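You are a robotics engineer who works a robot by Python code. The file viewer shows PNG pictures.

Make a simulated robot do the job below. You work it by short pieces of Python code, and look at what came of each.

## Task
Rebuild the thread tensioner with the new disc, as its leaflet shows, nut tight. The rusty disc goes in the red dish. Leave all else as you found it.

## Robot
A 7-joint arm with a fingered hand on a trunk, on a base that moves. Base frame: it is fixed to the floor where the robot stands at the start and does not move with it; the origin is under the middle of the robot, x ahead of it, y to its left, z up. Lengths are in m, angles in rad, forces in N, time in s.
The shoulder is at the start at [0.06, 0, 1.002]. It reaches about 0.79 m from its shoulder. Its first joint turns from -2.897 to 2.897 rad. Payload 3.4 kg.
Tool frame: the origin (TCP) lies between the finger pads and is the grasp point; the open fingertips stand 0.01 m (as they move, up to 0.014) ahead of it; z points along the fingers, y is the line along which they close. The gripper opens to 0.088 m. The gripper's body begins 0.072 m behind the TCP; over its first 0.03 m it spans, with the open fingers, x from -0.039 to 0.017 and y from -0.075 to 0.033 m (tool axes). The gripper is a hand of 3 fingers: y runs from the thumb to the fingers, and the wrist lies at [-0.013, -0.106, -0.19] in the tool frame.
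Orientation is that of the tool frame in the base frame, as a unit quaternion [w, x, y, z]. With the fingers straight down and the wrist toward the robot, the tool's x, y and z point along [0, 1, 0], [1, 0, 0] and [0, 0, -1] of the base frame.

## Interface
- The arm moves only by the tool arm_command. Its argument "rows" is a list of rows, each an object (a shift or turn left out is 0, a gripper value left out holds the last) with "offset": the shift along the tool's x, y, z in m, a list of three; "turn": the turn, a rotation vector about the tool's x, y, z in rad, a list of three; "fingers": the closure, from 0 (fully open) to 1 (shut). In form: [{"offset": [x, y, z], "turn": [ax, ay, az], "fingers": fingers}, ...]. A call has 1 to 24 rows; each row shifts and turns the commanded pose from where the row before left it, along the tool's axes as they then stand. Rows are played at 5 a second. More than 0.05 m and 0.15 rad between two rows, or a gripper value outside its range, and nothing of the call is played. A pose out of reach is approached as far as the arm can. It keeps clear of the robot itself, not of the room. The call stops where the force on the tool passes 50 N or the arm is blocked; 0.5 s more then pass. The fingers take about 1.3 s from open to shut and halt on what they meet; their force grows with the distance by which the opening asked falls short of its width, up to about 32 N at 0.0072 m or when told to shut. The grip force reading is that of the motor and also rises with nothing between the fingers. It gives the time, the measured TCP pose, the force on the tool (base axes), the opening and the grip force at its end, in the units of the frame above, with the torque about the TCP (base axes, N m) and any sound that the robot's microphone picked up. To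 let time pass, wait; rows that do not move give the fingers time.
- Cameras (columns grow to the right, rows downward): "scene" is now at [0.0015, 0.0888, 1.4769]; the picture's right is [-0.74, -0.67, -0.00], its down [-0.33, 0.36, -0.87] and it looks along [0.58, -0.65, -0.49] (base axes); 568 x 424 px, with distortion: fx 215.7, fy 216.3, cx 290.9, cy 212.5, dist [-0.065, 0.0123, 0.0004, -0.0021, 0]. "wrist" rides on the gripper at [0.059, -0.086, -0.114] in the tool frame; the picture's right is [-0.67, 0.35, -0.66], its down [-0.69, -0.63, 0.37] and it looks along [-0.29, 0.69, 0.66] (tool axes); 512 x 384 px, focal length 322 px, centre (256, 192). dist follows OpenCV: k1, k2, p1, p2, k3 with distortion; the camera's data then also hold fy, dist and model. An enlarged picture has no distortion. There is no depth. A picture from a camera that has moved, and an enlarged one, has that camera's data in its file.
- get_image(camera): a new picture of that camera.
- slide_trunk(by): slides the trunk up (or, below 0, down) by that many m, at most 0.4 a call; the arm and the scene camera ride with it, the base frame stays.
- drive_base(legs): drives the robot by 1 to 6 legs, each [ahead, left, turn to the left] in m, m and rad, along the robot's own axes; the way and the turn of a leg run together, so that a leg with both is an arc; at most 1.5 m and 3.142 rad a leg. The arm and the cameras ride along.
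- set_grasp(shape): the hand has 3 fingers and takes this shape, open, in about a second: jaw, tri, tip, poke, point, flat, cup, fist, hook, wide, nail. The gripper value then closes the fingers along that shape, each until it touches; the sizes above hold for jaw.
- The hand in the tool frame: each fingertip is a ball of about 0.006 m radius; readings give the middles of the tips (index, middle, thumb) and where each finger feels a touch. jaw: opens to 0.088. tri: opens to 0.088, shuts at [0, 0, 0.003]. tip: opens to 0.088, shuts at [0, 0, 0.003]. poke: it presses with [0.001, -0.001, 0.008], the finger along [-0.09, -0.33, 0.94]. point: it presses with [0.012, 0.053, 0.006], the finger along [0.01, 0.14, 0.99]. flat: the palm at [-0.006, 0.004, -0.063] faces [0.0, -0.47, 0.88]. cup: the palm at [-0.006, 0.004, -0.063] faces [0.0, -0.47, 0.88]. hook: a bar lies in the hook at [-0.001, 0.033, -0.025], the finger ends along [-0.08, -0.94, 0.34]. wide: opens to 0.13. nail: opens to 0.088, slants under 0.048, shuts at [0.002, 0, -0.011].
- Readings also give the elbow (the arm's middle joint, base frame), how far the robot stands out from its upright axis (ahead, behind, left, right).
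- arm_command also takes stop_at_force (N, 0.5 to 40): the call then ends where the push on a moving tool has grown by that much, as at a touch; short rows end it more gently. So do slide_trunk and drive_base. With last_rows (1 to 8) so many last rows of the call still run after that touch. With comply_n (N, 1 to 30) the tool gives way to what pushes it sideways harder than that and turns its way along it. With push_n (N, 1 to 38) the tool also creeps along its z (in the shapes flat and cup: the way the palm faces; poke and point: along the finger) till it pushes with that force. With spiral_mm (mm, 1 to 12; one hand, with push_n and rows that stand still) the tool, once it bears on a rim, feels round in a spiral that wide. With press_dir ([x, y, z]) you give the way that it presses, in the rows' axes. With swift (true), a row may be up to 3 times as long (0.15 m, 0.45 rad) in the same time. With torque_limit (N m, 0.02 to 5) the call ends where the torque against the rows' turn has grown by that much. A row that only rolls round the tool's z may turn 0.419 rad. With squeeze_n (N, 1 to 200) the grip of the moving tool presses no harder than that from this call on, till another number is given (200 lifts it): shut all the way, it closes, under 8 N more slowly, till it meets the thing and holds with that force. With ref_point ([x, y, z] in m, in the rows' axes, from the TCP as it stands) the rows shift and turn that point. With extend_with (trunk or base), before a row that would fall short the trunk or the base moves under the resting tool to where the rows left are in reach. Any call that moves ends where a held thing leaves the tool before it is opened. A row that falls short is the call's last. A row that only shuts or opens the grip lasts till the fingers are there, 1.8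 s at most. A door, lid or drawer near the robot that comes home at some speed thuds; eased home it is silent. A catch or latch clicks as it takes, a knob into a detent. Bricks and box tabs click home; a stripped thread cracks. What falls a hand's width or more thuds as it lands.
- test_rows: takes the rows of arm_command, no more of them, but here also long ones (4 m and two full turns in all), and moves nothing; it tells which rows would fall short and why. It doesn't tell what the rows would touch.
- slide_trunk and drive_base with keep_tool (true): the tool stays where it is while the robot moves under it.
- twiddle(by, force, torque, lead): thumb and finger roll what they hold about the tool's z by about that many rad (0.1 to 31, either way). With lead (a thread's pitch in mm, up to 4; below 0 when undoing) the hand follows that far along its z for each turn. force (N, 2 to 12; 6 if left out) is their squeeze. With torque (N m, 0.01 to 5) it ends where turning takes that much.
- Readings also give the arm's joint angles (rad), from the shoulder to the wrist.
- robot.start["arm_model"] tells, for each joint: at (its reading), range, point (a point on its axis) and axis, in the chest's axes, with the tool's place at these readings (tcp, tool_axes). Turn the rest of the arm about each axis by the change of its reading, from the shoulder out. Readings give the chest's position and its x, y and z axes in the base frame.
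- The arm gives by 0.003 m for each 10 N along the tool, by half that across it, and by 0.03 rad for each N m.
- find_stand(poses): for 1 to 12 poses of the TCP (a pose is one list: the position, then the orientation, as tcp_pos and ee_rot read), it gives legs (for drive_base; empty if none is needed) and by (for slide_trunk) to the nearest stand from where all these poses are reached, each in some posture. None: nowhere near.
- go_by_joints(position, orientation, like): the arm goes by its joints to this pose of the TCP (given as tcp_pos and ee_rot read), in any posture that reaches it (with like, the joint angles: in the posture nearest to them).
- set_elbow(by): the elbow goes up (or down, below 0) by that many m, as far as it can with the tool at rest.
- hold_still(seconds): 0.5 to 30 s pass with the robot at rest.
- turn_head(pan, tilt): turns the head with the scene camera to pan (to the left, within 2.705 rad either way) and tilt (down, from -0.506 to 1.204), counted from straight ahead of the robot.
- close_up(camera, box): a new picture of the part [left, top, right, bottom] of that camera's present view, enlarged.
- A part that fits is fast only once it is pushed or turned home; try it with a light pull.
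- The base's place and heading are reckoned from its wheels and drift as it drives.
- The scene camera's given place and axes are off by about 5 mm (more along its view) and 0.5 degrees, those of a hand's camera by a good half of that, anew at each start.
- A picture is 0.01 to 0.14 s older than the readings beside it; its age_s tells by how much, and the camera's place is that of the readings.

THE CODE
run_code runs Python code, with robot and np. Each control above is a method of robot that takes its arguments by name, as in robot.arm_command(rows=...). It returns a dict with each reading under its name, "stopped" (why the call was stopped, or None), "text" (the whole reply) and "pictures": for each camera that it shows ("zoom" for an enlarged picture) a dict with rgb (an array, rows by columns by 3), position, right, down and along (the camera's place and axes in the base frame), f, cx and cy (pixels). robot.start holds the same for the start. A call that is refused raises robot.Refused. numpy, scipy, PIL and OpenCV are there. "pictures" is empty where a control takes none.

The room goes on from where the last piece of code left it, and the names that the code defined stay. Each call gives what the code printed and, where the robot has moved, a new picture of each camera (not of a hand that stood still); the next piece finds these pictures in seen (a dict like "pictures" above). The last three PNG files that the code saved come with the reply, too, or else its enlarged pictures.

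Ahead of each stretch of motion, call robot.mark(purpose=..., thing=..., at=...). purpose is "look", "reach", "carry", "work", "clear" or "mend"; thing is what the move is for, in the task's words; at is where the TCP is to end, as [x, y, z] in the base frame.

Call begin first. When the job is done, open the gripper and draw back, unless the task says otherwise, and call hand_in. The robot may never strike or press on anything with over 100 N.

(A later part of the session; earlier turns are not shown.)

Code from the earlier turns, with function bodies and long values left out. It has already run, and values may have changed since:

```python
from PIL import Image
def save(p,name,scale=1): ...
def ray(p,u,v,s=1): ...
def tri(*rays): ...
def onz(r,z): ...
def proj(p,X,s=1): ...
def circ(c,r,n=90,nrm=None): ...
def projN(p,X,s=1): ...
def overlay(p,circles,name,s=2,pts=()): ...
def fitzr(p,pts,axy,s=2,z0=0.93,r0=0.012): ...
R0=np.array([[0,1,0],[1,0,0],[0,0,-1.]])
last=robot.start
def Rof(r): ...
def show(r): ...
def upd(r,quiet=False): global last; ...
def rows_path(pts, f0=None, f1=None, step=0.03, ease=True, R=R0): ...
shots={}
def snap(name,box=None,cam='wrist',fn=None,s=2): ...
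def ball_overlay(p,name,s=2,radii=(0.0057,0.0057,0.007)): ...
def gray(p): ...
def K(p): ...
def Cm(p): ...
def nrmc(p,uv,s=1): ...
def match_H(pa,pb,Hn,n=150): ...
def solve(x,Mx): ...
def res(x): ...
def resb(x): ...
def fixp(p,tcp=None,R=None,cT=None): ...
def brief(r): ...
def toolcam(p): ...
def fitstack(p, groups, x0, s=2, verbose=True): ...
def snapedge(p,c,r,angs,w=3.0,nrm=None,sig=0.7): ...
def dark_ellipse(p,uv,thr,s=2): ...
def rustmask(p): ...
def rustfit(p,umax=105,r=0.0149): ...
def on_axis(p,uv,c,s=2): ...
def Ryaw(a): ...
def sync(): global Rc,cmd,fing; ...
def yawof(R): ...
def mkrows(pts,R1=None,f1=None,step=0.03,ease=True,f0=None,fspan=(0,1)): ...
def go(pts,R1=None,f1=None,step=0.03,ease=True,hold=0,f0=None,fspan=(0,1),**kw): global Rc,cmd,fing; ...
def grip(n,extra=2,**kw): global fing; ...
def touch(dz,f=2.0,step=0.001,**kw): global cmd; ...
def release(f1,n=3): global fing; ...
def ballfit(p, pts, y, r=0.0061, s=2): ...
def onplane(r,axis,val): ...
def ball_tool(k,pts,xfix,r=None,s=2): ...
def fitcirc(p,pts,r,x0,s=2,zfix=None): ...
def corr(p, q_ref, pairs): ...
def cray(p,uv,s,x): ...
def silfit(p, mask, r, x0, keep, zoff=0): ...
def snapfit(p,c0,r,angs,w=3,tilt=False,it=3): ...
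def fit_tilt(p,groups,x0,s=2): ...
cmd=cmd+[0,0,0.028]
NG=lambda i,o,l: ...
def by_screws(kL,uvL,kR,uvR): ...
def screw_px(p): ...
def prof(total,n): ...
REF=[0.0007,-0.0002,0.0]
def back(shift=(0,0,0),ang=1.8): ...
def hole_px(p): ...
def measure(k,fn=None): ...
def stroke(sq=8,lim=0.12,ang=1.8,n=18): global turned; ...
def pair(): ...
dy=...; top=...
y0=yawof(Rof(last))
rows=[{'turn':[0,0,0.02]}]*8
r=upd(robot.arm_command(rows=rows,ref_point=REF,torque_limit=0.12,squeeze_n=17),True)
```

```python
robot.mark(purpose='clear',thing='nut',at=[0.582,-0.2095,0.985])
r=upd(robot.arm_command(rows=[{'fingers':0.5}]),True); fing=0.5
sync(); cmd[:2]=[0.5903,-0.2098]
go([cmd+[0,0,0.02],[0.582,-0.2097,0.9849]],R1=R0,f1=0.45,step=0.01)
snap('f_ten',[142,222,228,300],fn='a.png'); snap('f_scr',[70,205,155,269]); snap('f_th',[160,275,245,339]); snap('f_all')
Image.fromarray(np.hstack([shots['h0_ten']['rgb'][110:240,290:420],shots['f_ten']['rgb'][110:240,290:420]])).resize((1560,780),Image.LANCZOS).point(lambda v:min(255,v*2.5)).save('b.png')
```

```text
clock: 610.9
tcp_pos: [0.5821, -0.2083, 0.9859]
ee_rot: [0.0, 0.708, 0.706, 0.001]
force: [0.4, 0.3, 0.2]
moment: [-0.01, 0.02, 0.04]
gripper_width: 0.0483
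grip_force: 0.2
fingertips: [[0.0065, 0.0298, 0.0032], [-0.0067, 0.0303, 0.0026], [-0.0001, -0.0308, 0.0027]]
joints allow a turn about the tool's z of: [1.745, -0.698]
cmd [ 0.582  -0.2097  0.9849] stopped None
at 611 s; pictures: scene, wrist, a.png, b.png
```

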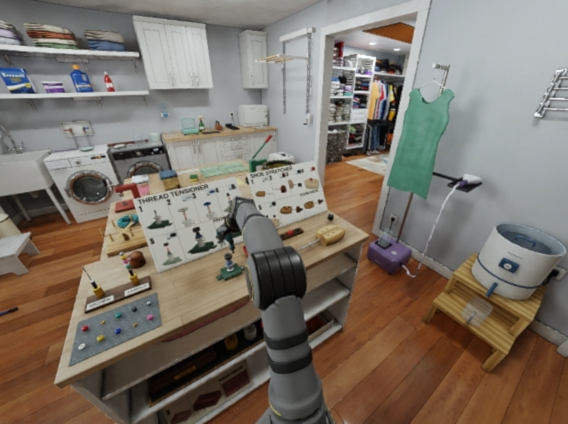

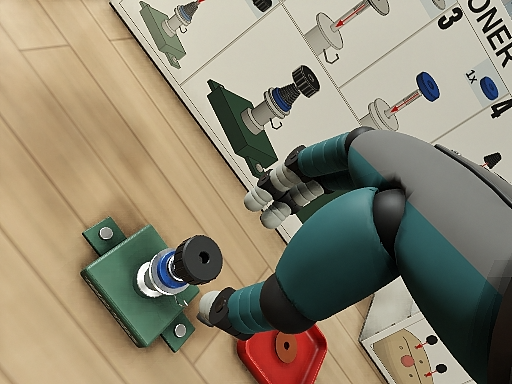

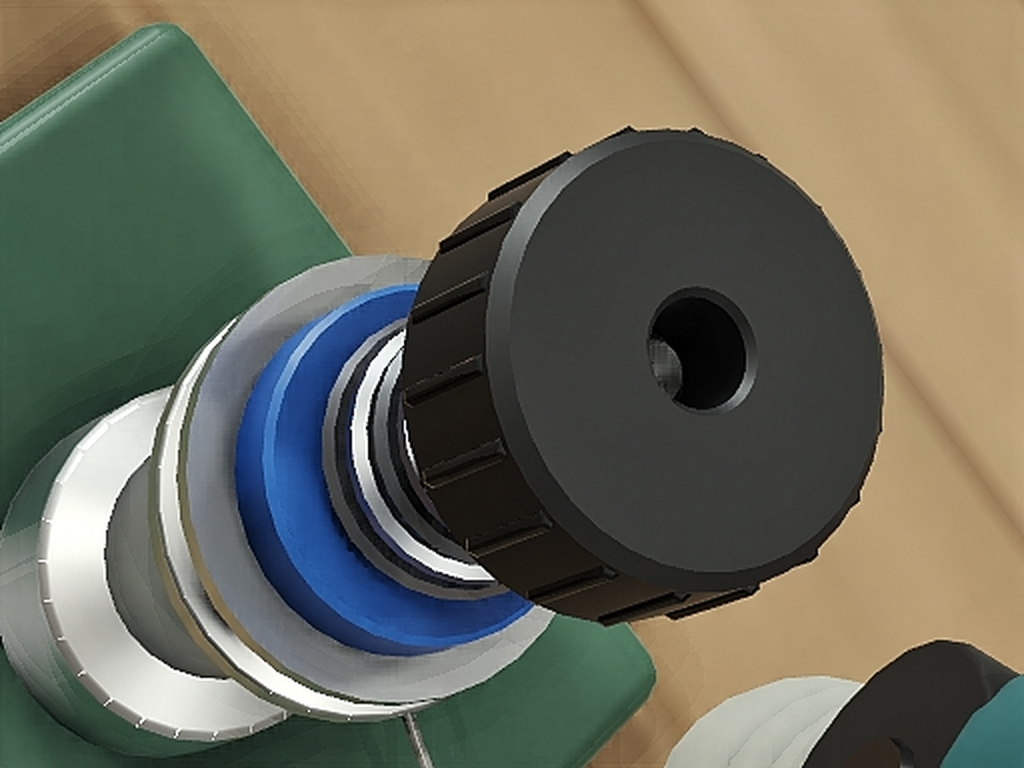

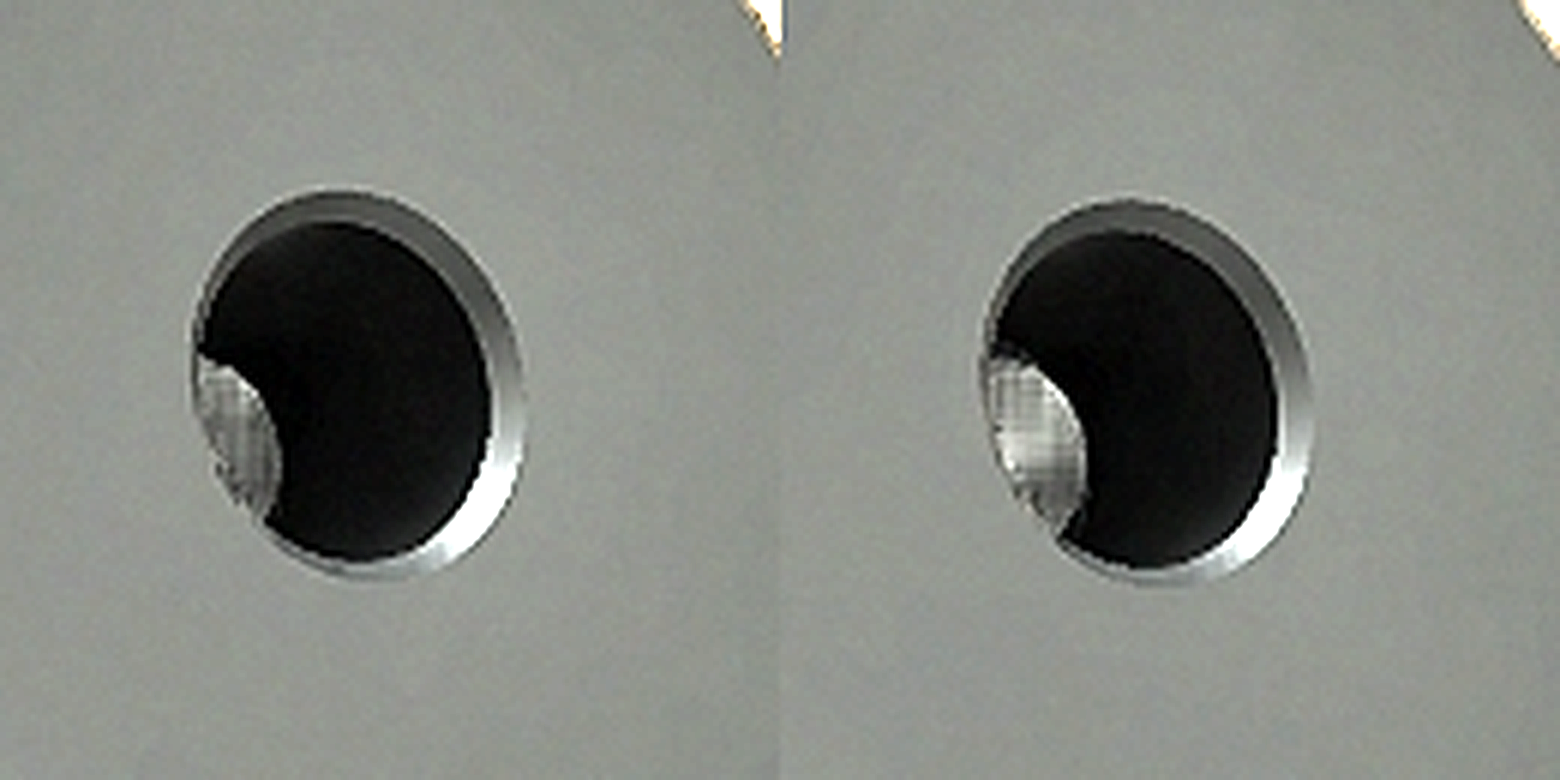

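```python
a,e=by_screws('f_scr',screw_px(shots['f_scr']),'f_scr',screw_px(shots['f_scr'])) if False else (None,None)
pf=toolcam(shots['f_ten']); top=onz(ray(pf,703,349,2),-0.0440); print(top)
tgt=cmd+[top[0]+0.0002,top[1]-0.0003,top[2]-0.003]; print(tgt)
robot.mark(purpose='reach',thing='nut',at=tgt.tolist())
go([[tgt[0]-0.0005,tgt[1],0.96],tgt],f1=0.57,step=0.014)
snap('f0',[190,200,300,300],fn='a.png')
```

```text
[ 0.0086 -0.0008 -0.044 ]
[ 0.5908 -0.2108  0.9379]
clock: 612.4
tcp_pos: [0.5894, -0.2085, 0.9372]
ee_rot: [0.0, 0.708, 0.706, 0.002]
force: [0.7, -0.3, 0.4]
moment: [-0.03, -0.04, -0.01]
gripper_width: 0.0374
grip_force: 0.1
fingertips: [[0.0074, 0.0235, 0.0031], [-0.0077, 0.0253, 0.0031], [0.0, -0.0251, 0.002]]
joints allow a turn about the tool's z of: [1.745, -0.873]
cmd [ 0.5908 -0.2108  0.9379] stopped None
at 612 s; pictures: scene, wrist, a.png
```

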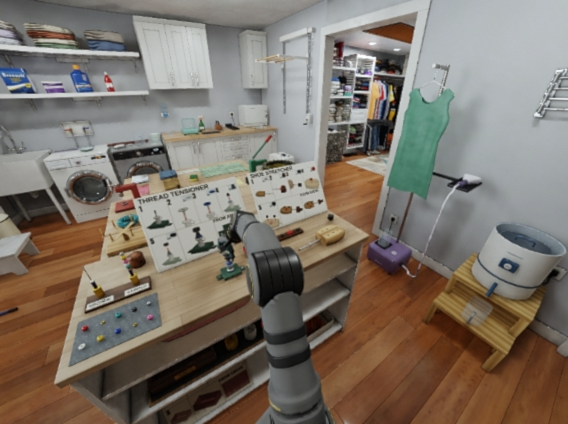

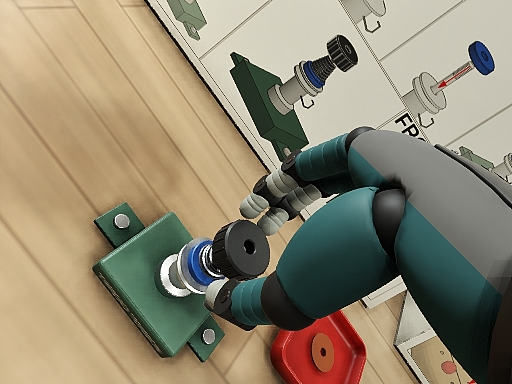

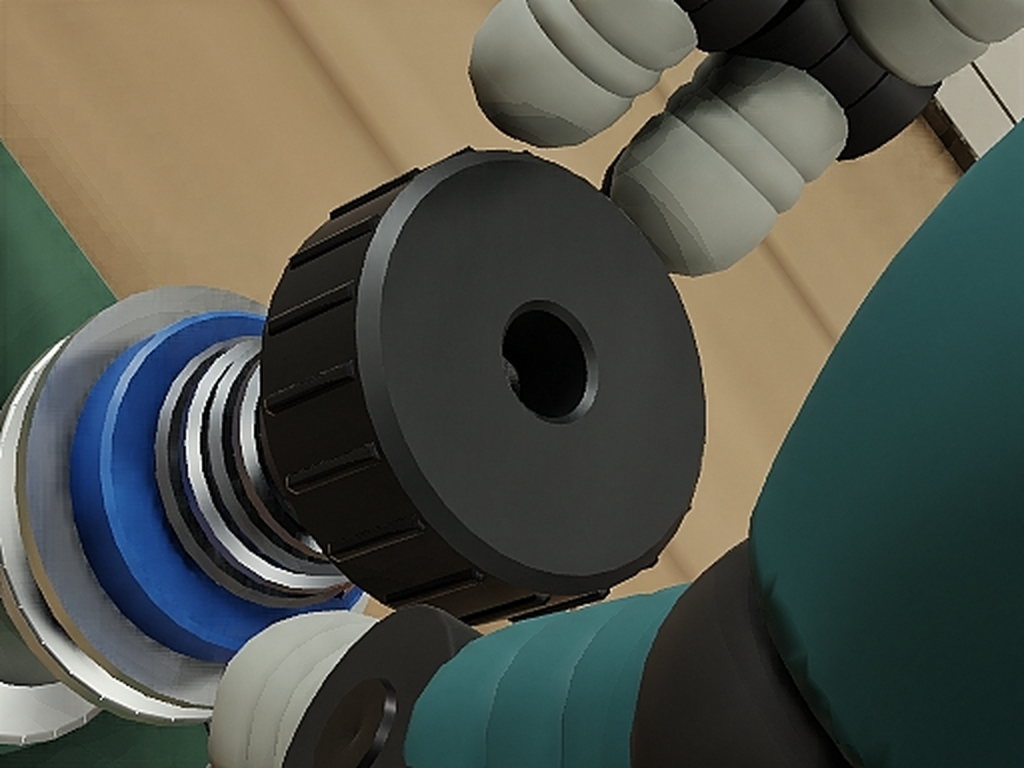

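```python
robot.mark(purpose='work',thing='nut',at=cmd.tolist())
r=upd(robot.arm_command(rows=[{'fingers':1.0},{'offset':[0,0,0]}],squeeze_n=22),True); brief(r); y0=yawof(Rof(r))
snap('tg3',[190,200,300,300])
r=upd(robot.arm_command(rows=[{'turn':[0,0,0.03]}]*14,ref_point=[0.0003,-0.0002,0],torque_limit=0.30),True); brief(r)
print('turned',y0-yawof(Rof(r)))
snap('tg4',[190,200,300,300])
print([robot.get_image(camera='wrist').get('moment') for _ in range(3)])
Image.fromarray(np.hstack([shots['tg3']['rgb'][50:330,100:380],shots['tg4']['rgb'][50:330,100:380]])).resize((1400,700),Image.LANCZOS).point(lambda v:min(255,v*1.5)).save('a.png')
```

```text
clock: 613.9
tcp_pos: [0.5898, -0.2086, 0.9369]
ee_rot: [0.0, 0.708, 0.706, 0.002]
force: [1.3, -0.3, -0.7]
mean force: [0.55, -0.14, 0.0]
moment: [-0.01, -0.02, -0.06]
gripper_width: 0.0198
grip_force: 22.4
fingertips: [[0.0076, 0.0164, 0.0027], [-0.0082, 0.0148, 0.0025], [0.0018, -0.0159, 0.0017]]
touch: [[0.0067, 0.0127, 0.0025], [-0.0067, 0.014, 0.0033], [0.0007, -0.0128, 0.0019]]
joints allow a turn about the tool's z of: [1.745, -0.873]
cmd [ 0.5908 -0.2108  0.9379] stopped None
clock: 618.9
tcp_pos: [0.5905, -0.2096, 0.9369]
ee_rot: [0.0, 0.836, 0.549, 0.002]
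force: [1.8, 0.2, 0.0]
moment: [0.01, -0.02, 0.26]
gripper_width: 0.0185
grip_force: 22.4
fingertips: [[0.0074, 0.0149, 0.0033], [-0.0082, 0.0148, 0.0025], [-0.0005, -0.0169, 0.0018]]
touch: [[0.0063, 0.0125, 0.0034], [-0.0074, 0.012, 0.0035], [0.0011, -0.0131, 0.002]]
joints allow a turn about the tool's z of: [1.396, -1.222]
cmd [ 0.5908 -0.2108  0.9379] stopped None
turned 0.4058274927245658
[None, None, None]
at 619 s; pictures: scene, wrist, a.png
```

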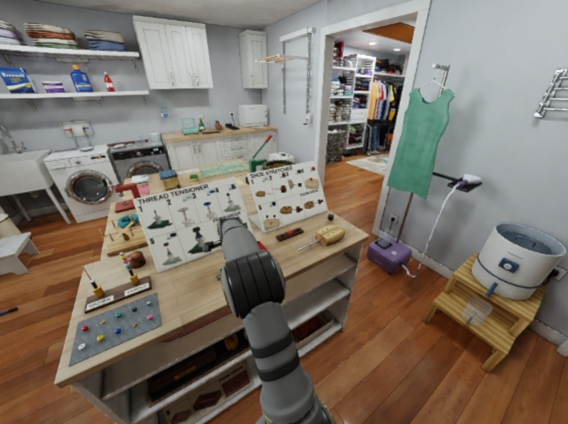

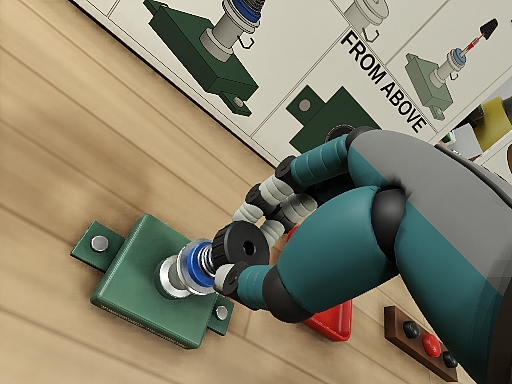

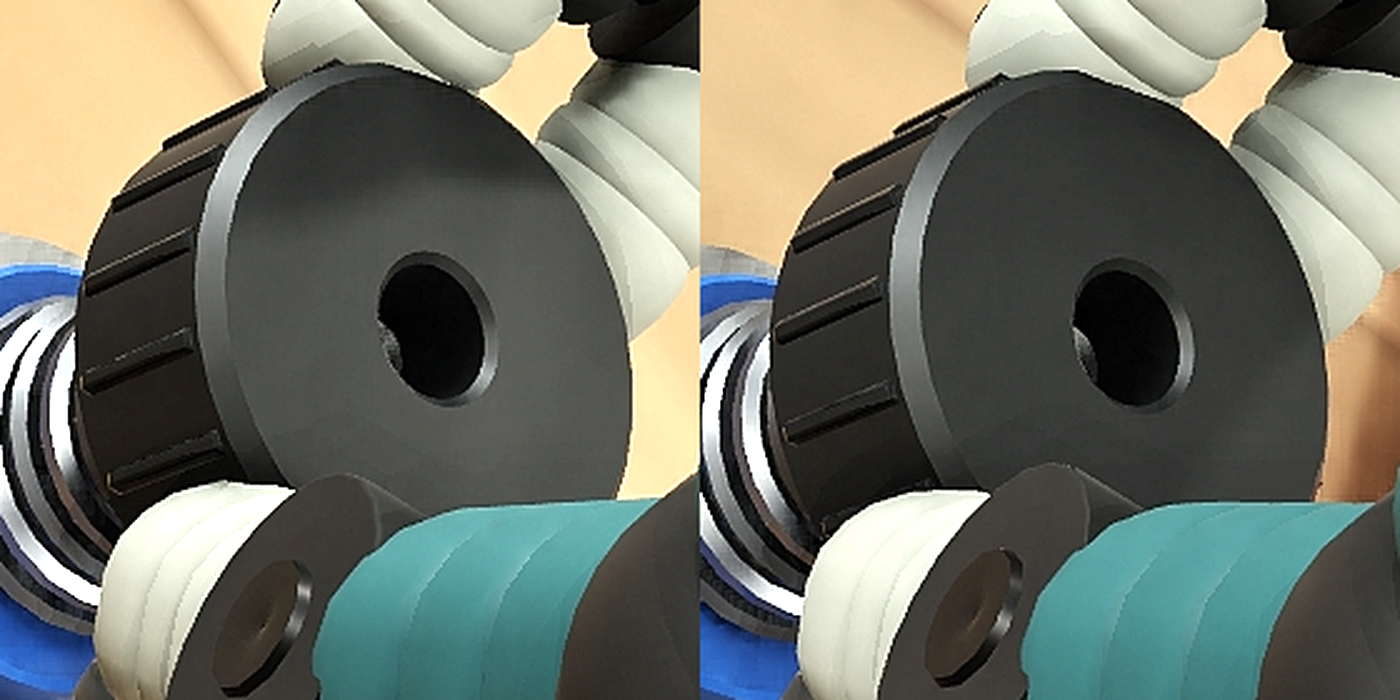

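```python
end=[0.42,-0.24,1.06]
robot.mark(purpose='clear',thing='thread tensioner',at=end)
r=upd(robot.arm_command(rows=[{'fingers':0.45}]),True); fing=0.45; brief(r)
Rc=Rof(last)
go([cmd+[0,0,0.035],[0.55,-0.215,1.015],end],R1=R0,f1=0.0,step=0.03)
snap('e0',fn='a.png')
p=fixp(shots['e0']); u,v=proj(p,[0.5903,-0.2101,0.905]); print(u,v)
snap('e1',[int(u-55),int(v-45),int(u+55),int(v+45)],fn='b.png')
snap('e2',[60,170,340,380],cam='scene',fn='c.png')
```

```text
clock: 620.2
tcp_pos: [0.5894, -0.2109, 0.9382]
ee_rot: [-0.001, 0.839, 0.544, 0.003]
force: [0.9, -0.4, 0.2]
mean force: [0.38, 0.71, -0.46]
moment: [-0.01, -0.01, -0.01]
gripper_width: 0.0461
grip_force: 0.0
fingertips: [[0.0066, 0.0299, 0.0041], [-0.0091, 0.0304, 0.0045], [0.0002, -0.0311, 0.0016]]
joints allow a turn about the tool's z of: [1.396, -1.222]
cmd [ 0.5908 -0.2108  0.9379] stopped None
clock: 622.9
tcp_pos: [0.419, -0.2383, 1.0612]
ee_rot: [-0.001, 0.708, 0.706, -0.001]
force: [0.7, -0.7, 0.0]
moment: [-0.01, -0.02, 0.02]
gripper_width: 0.0814
grip_force: 0.1
fingertips: [[0.0062, 0.0477, 0.0033], [-0.0072, 0.0501, 0.0027], [0.0009, -0.0498, 0.0004]]
joints allow a turn about the tool's z of: [2.618, -1.396]
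cmd [ 0.42 -0.24  1.06] stopped None
198.53967544520117 152.79718961039416
at 625 s; pictures: scene, wrist, a.png, b.png, c.png
```

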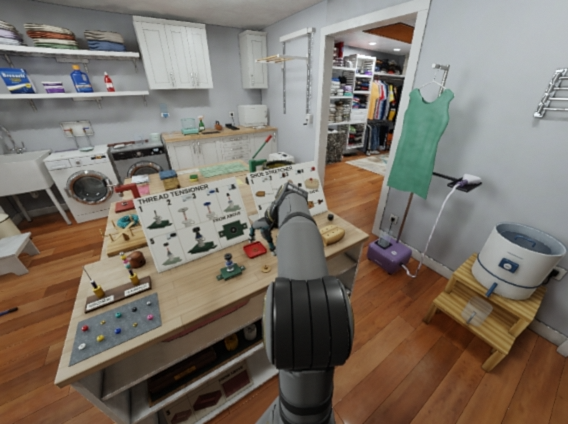

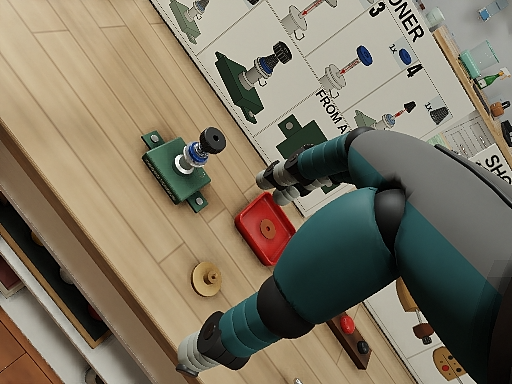

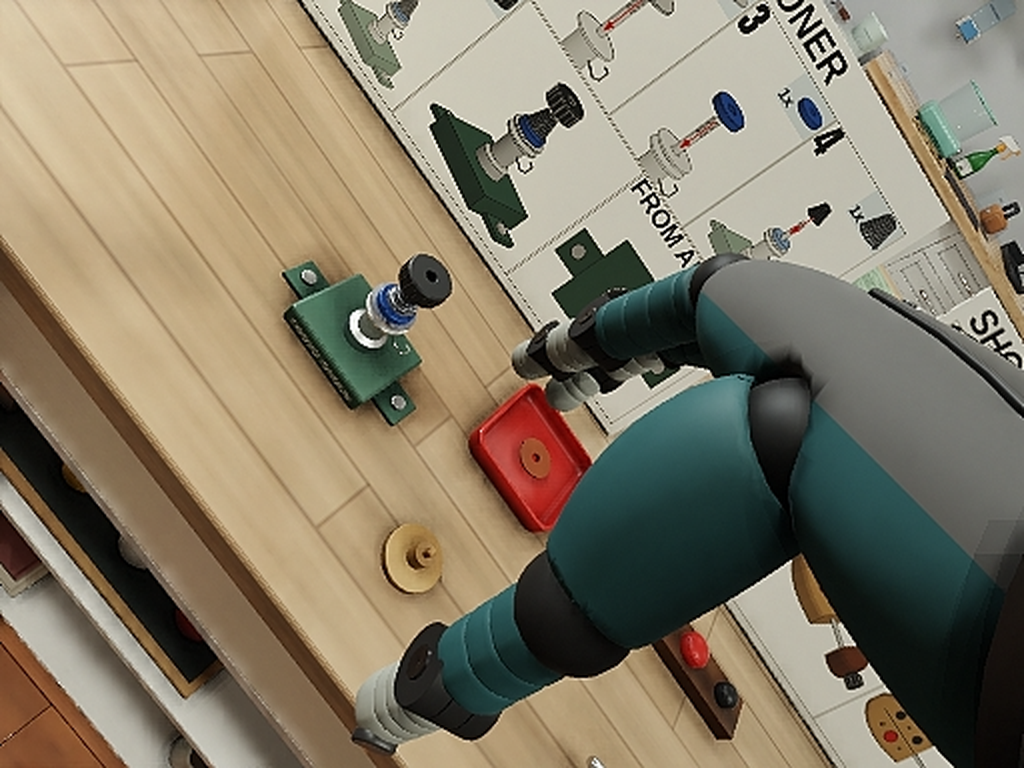

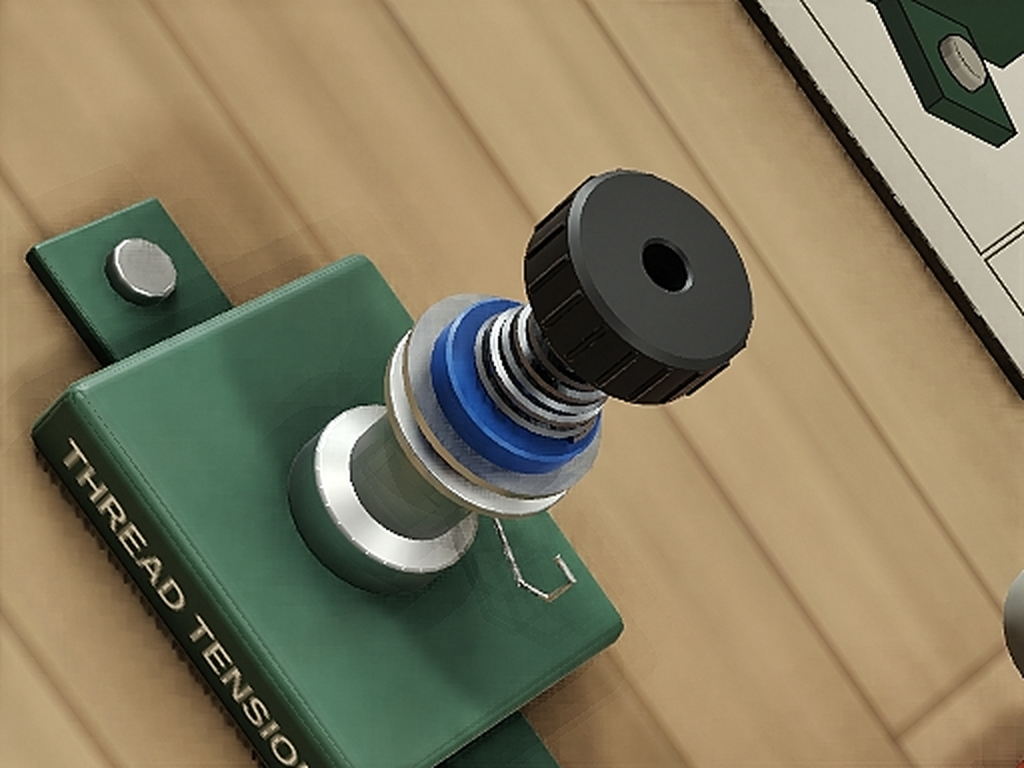

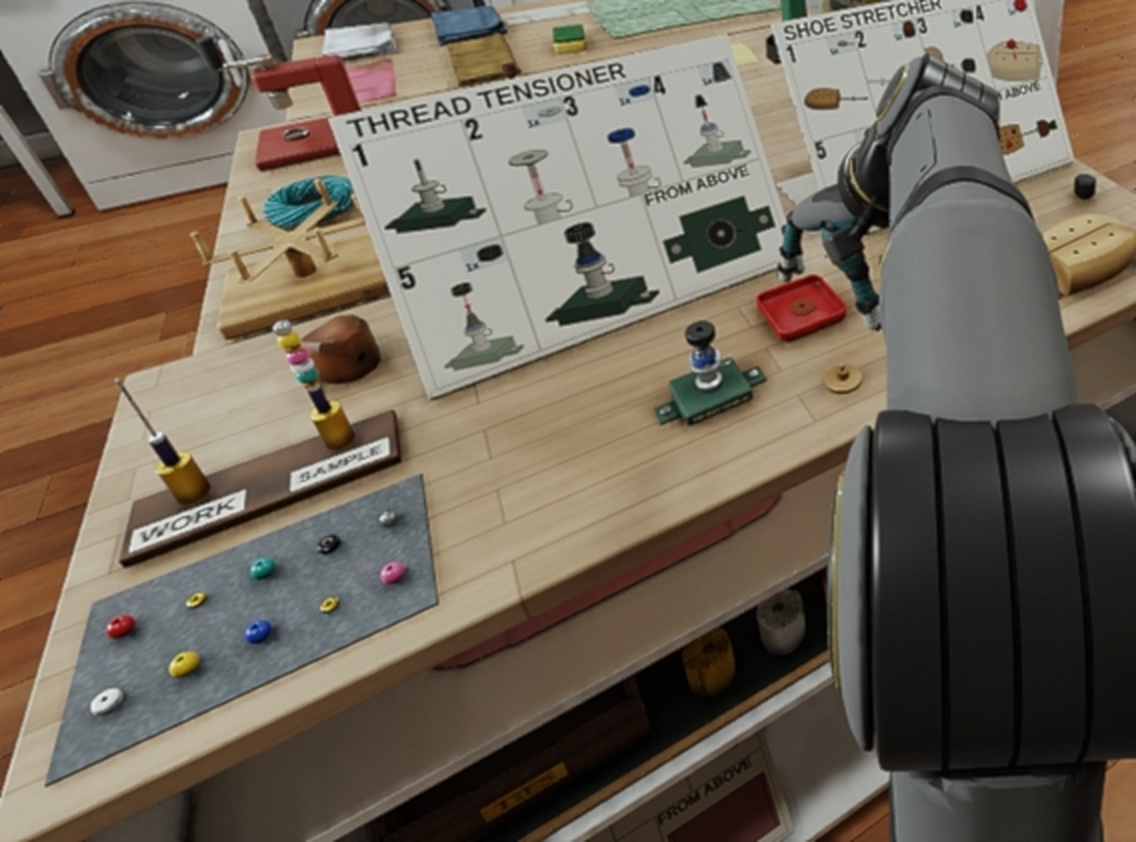

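Request:
hand_in()

```text
Handed in.
```

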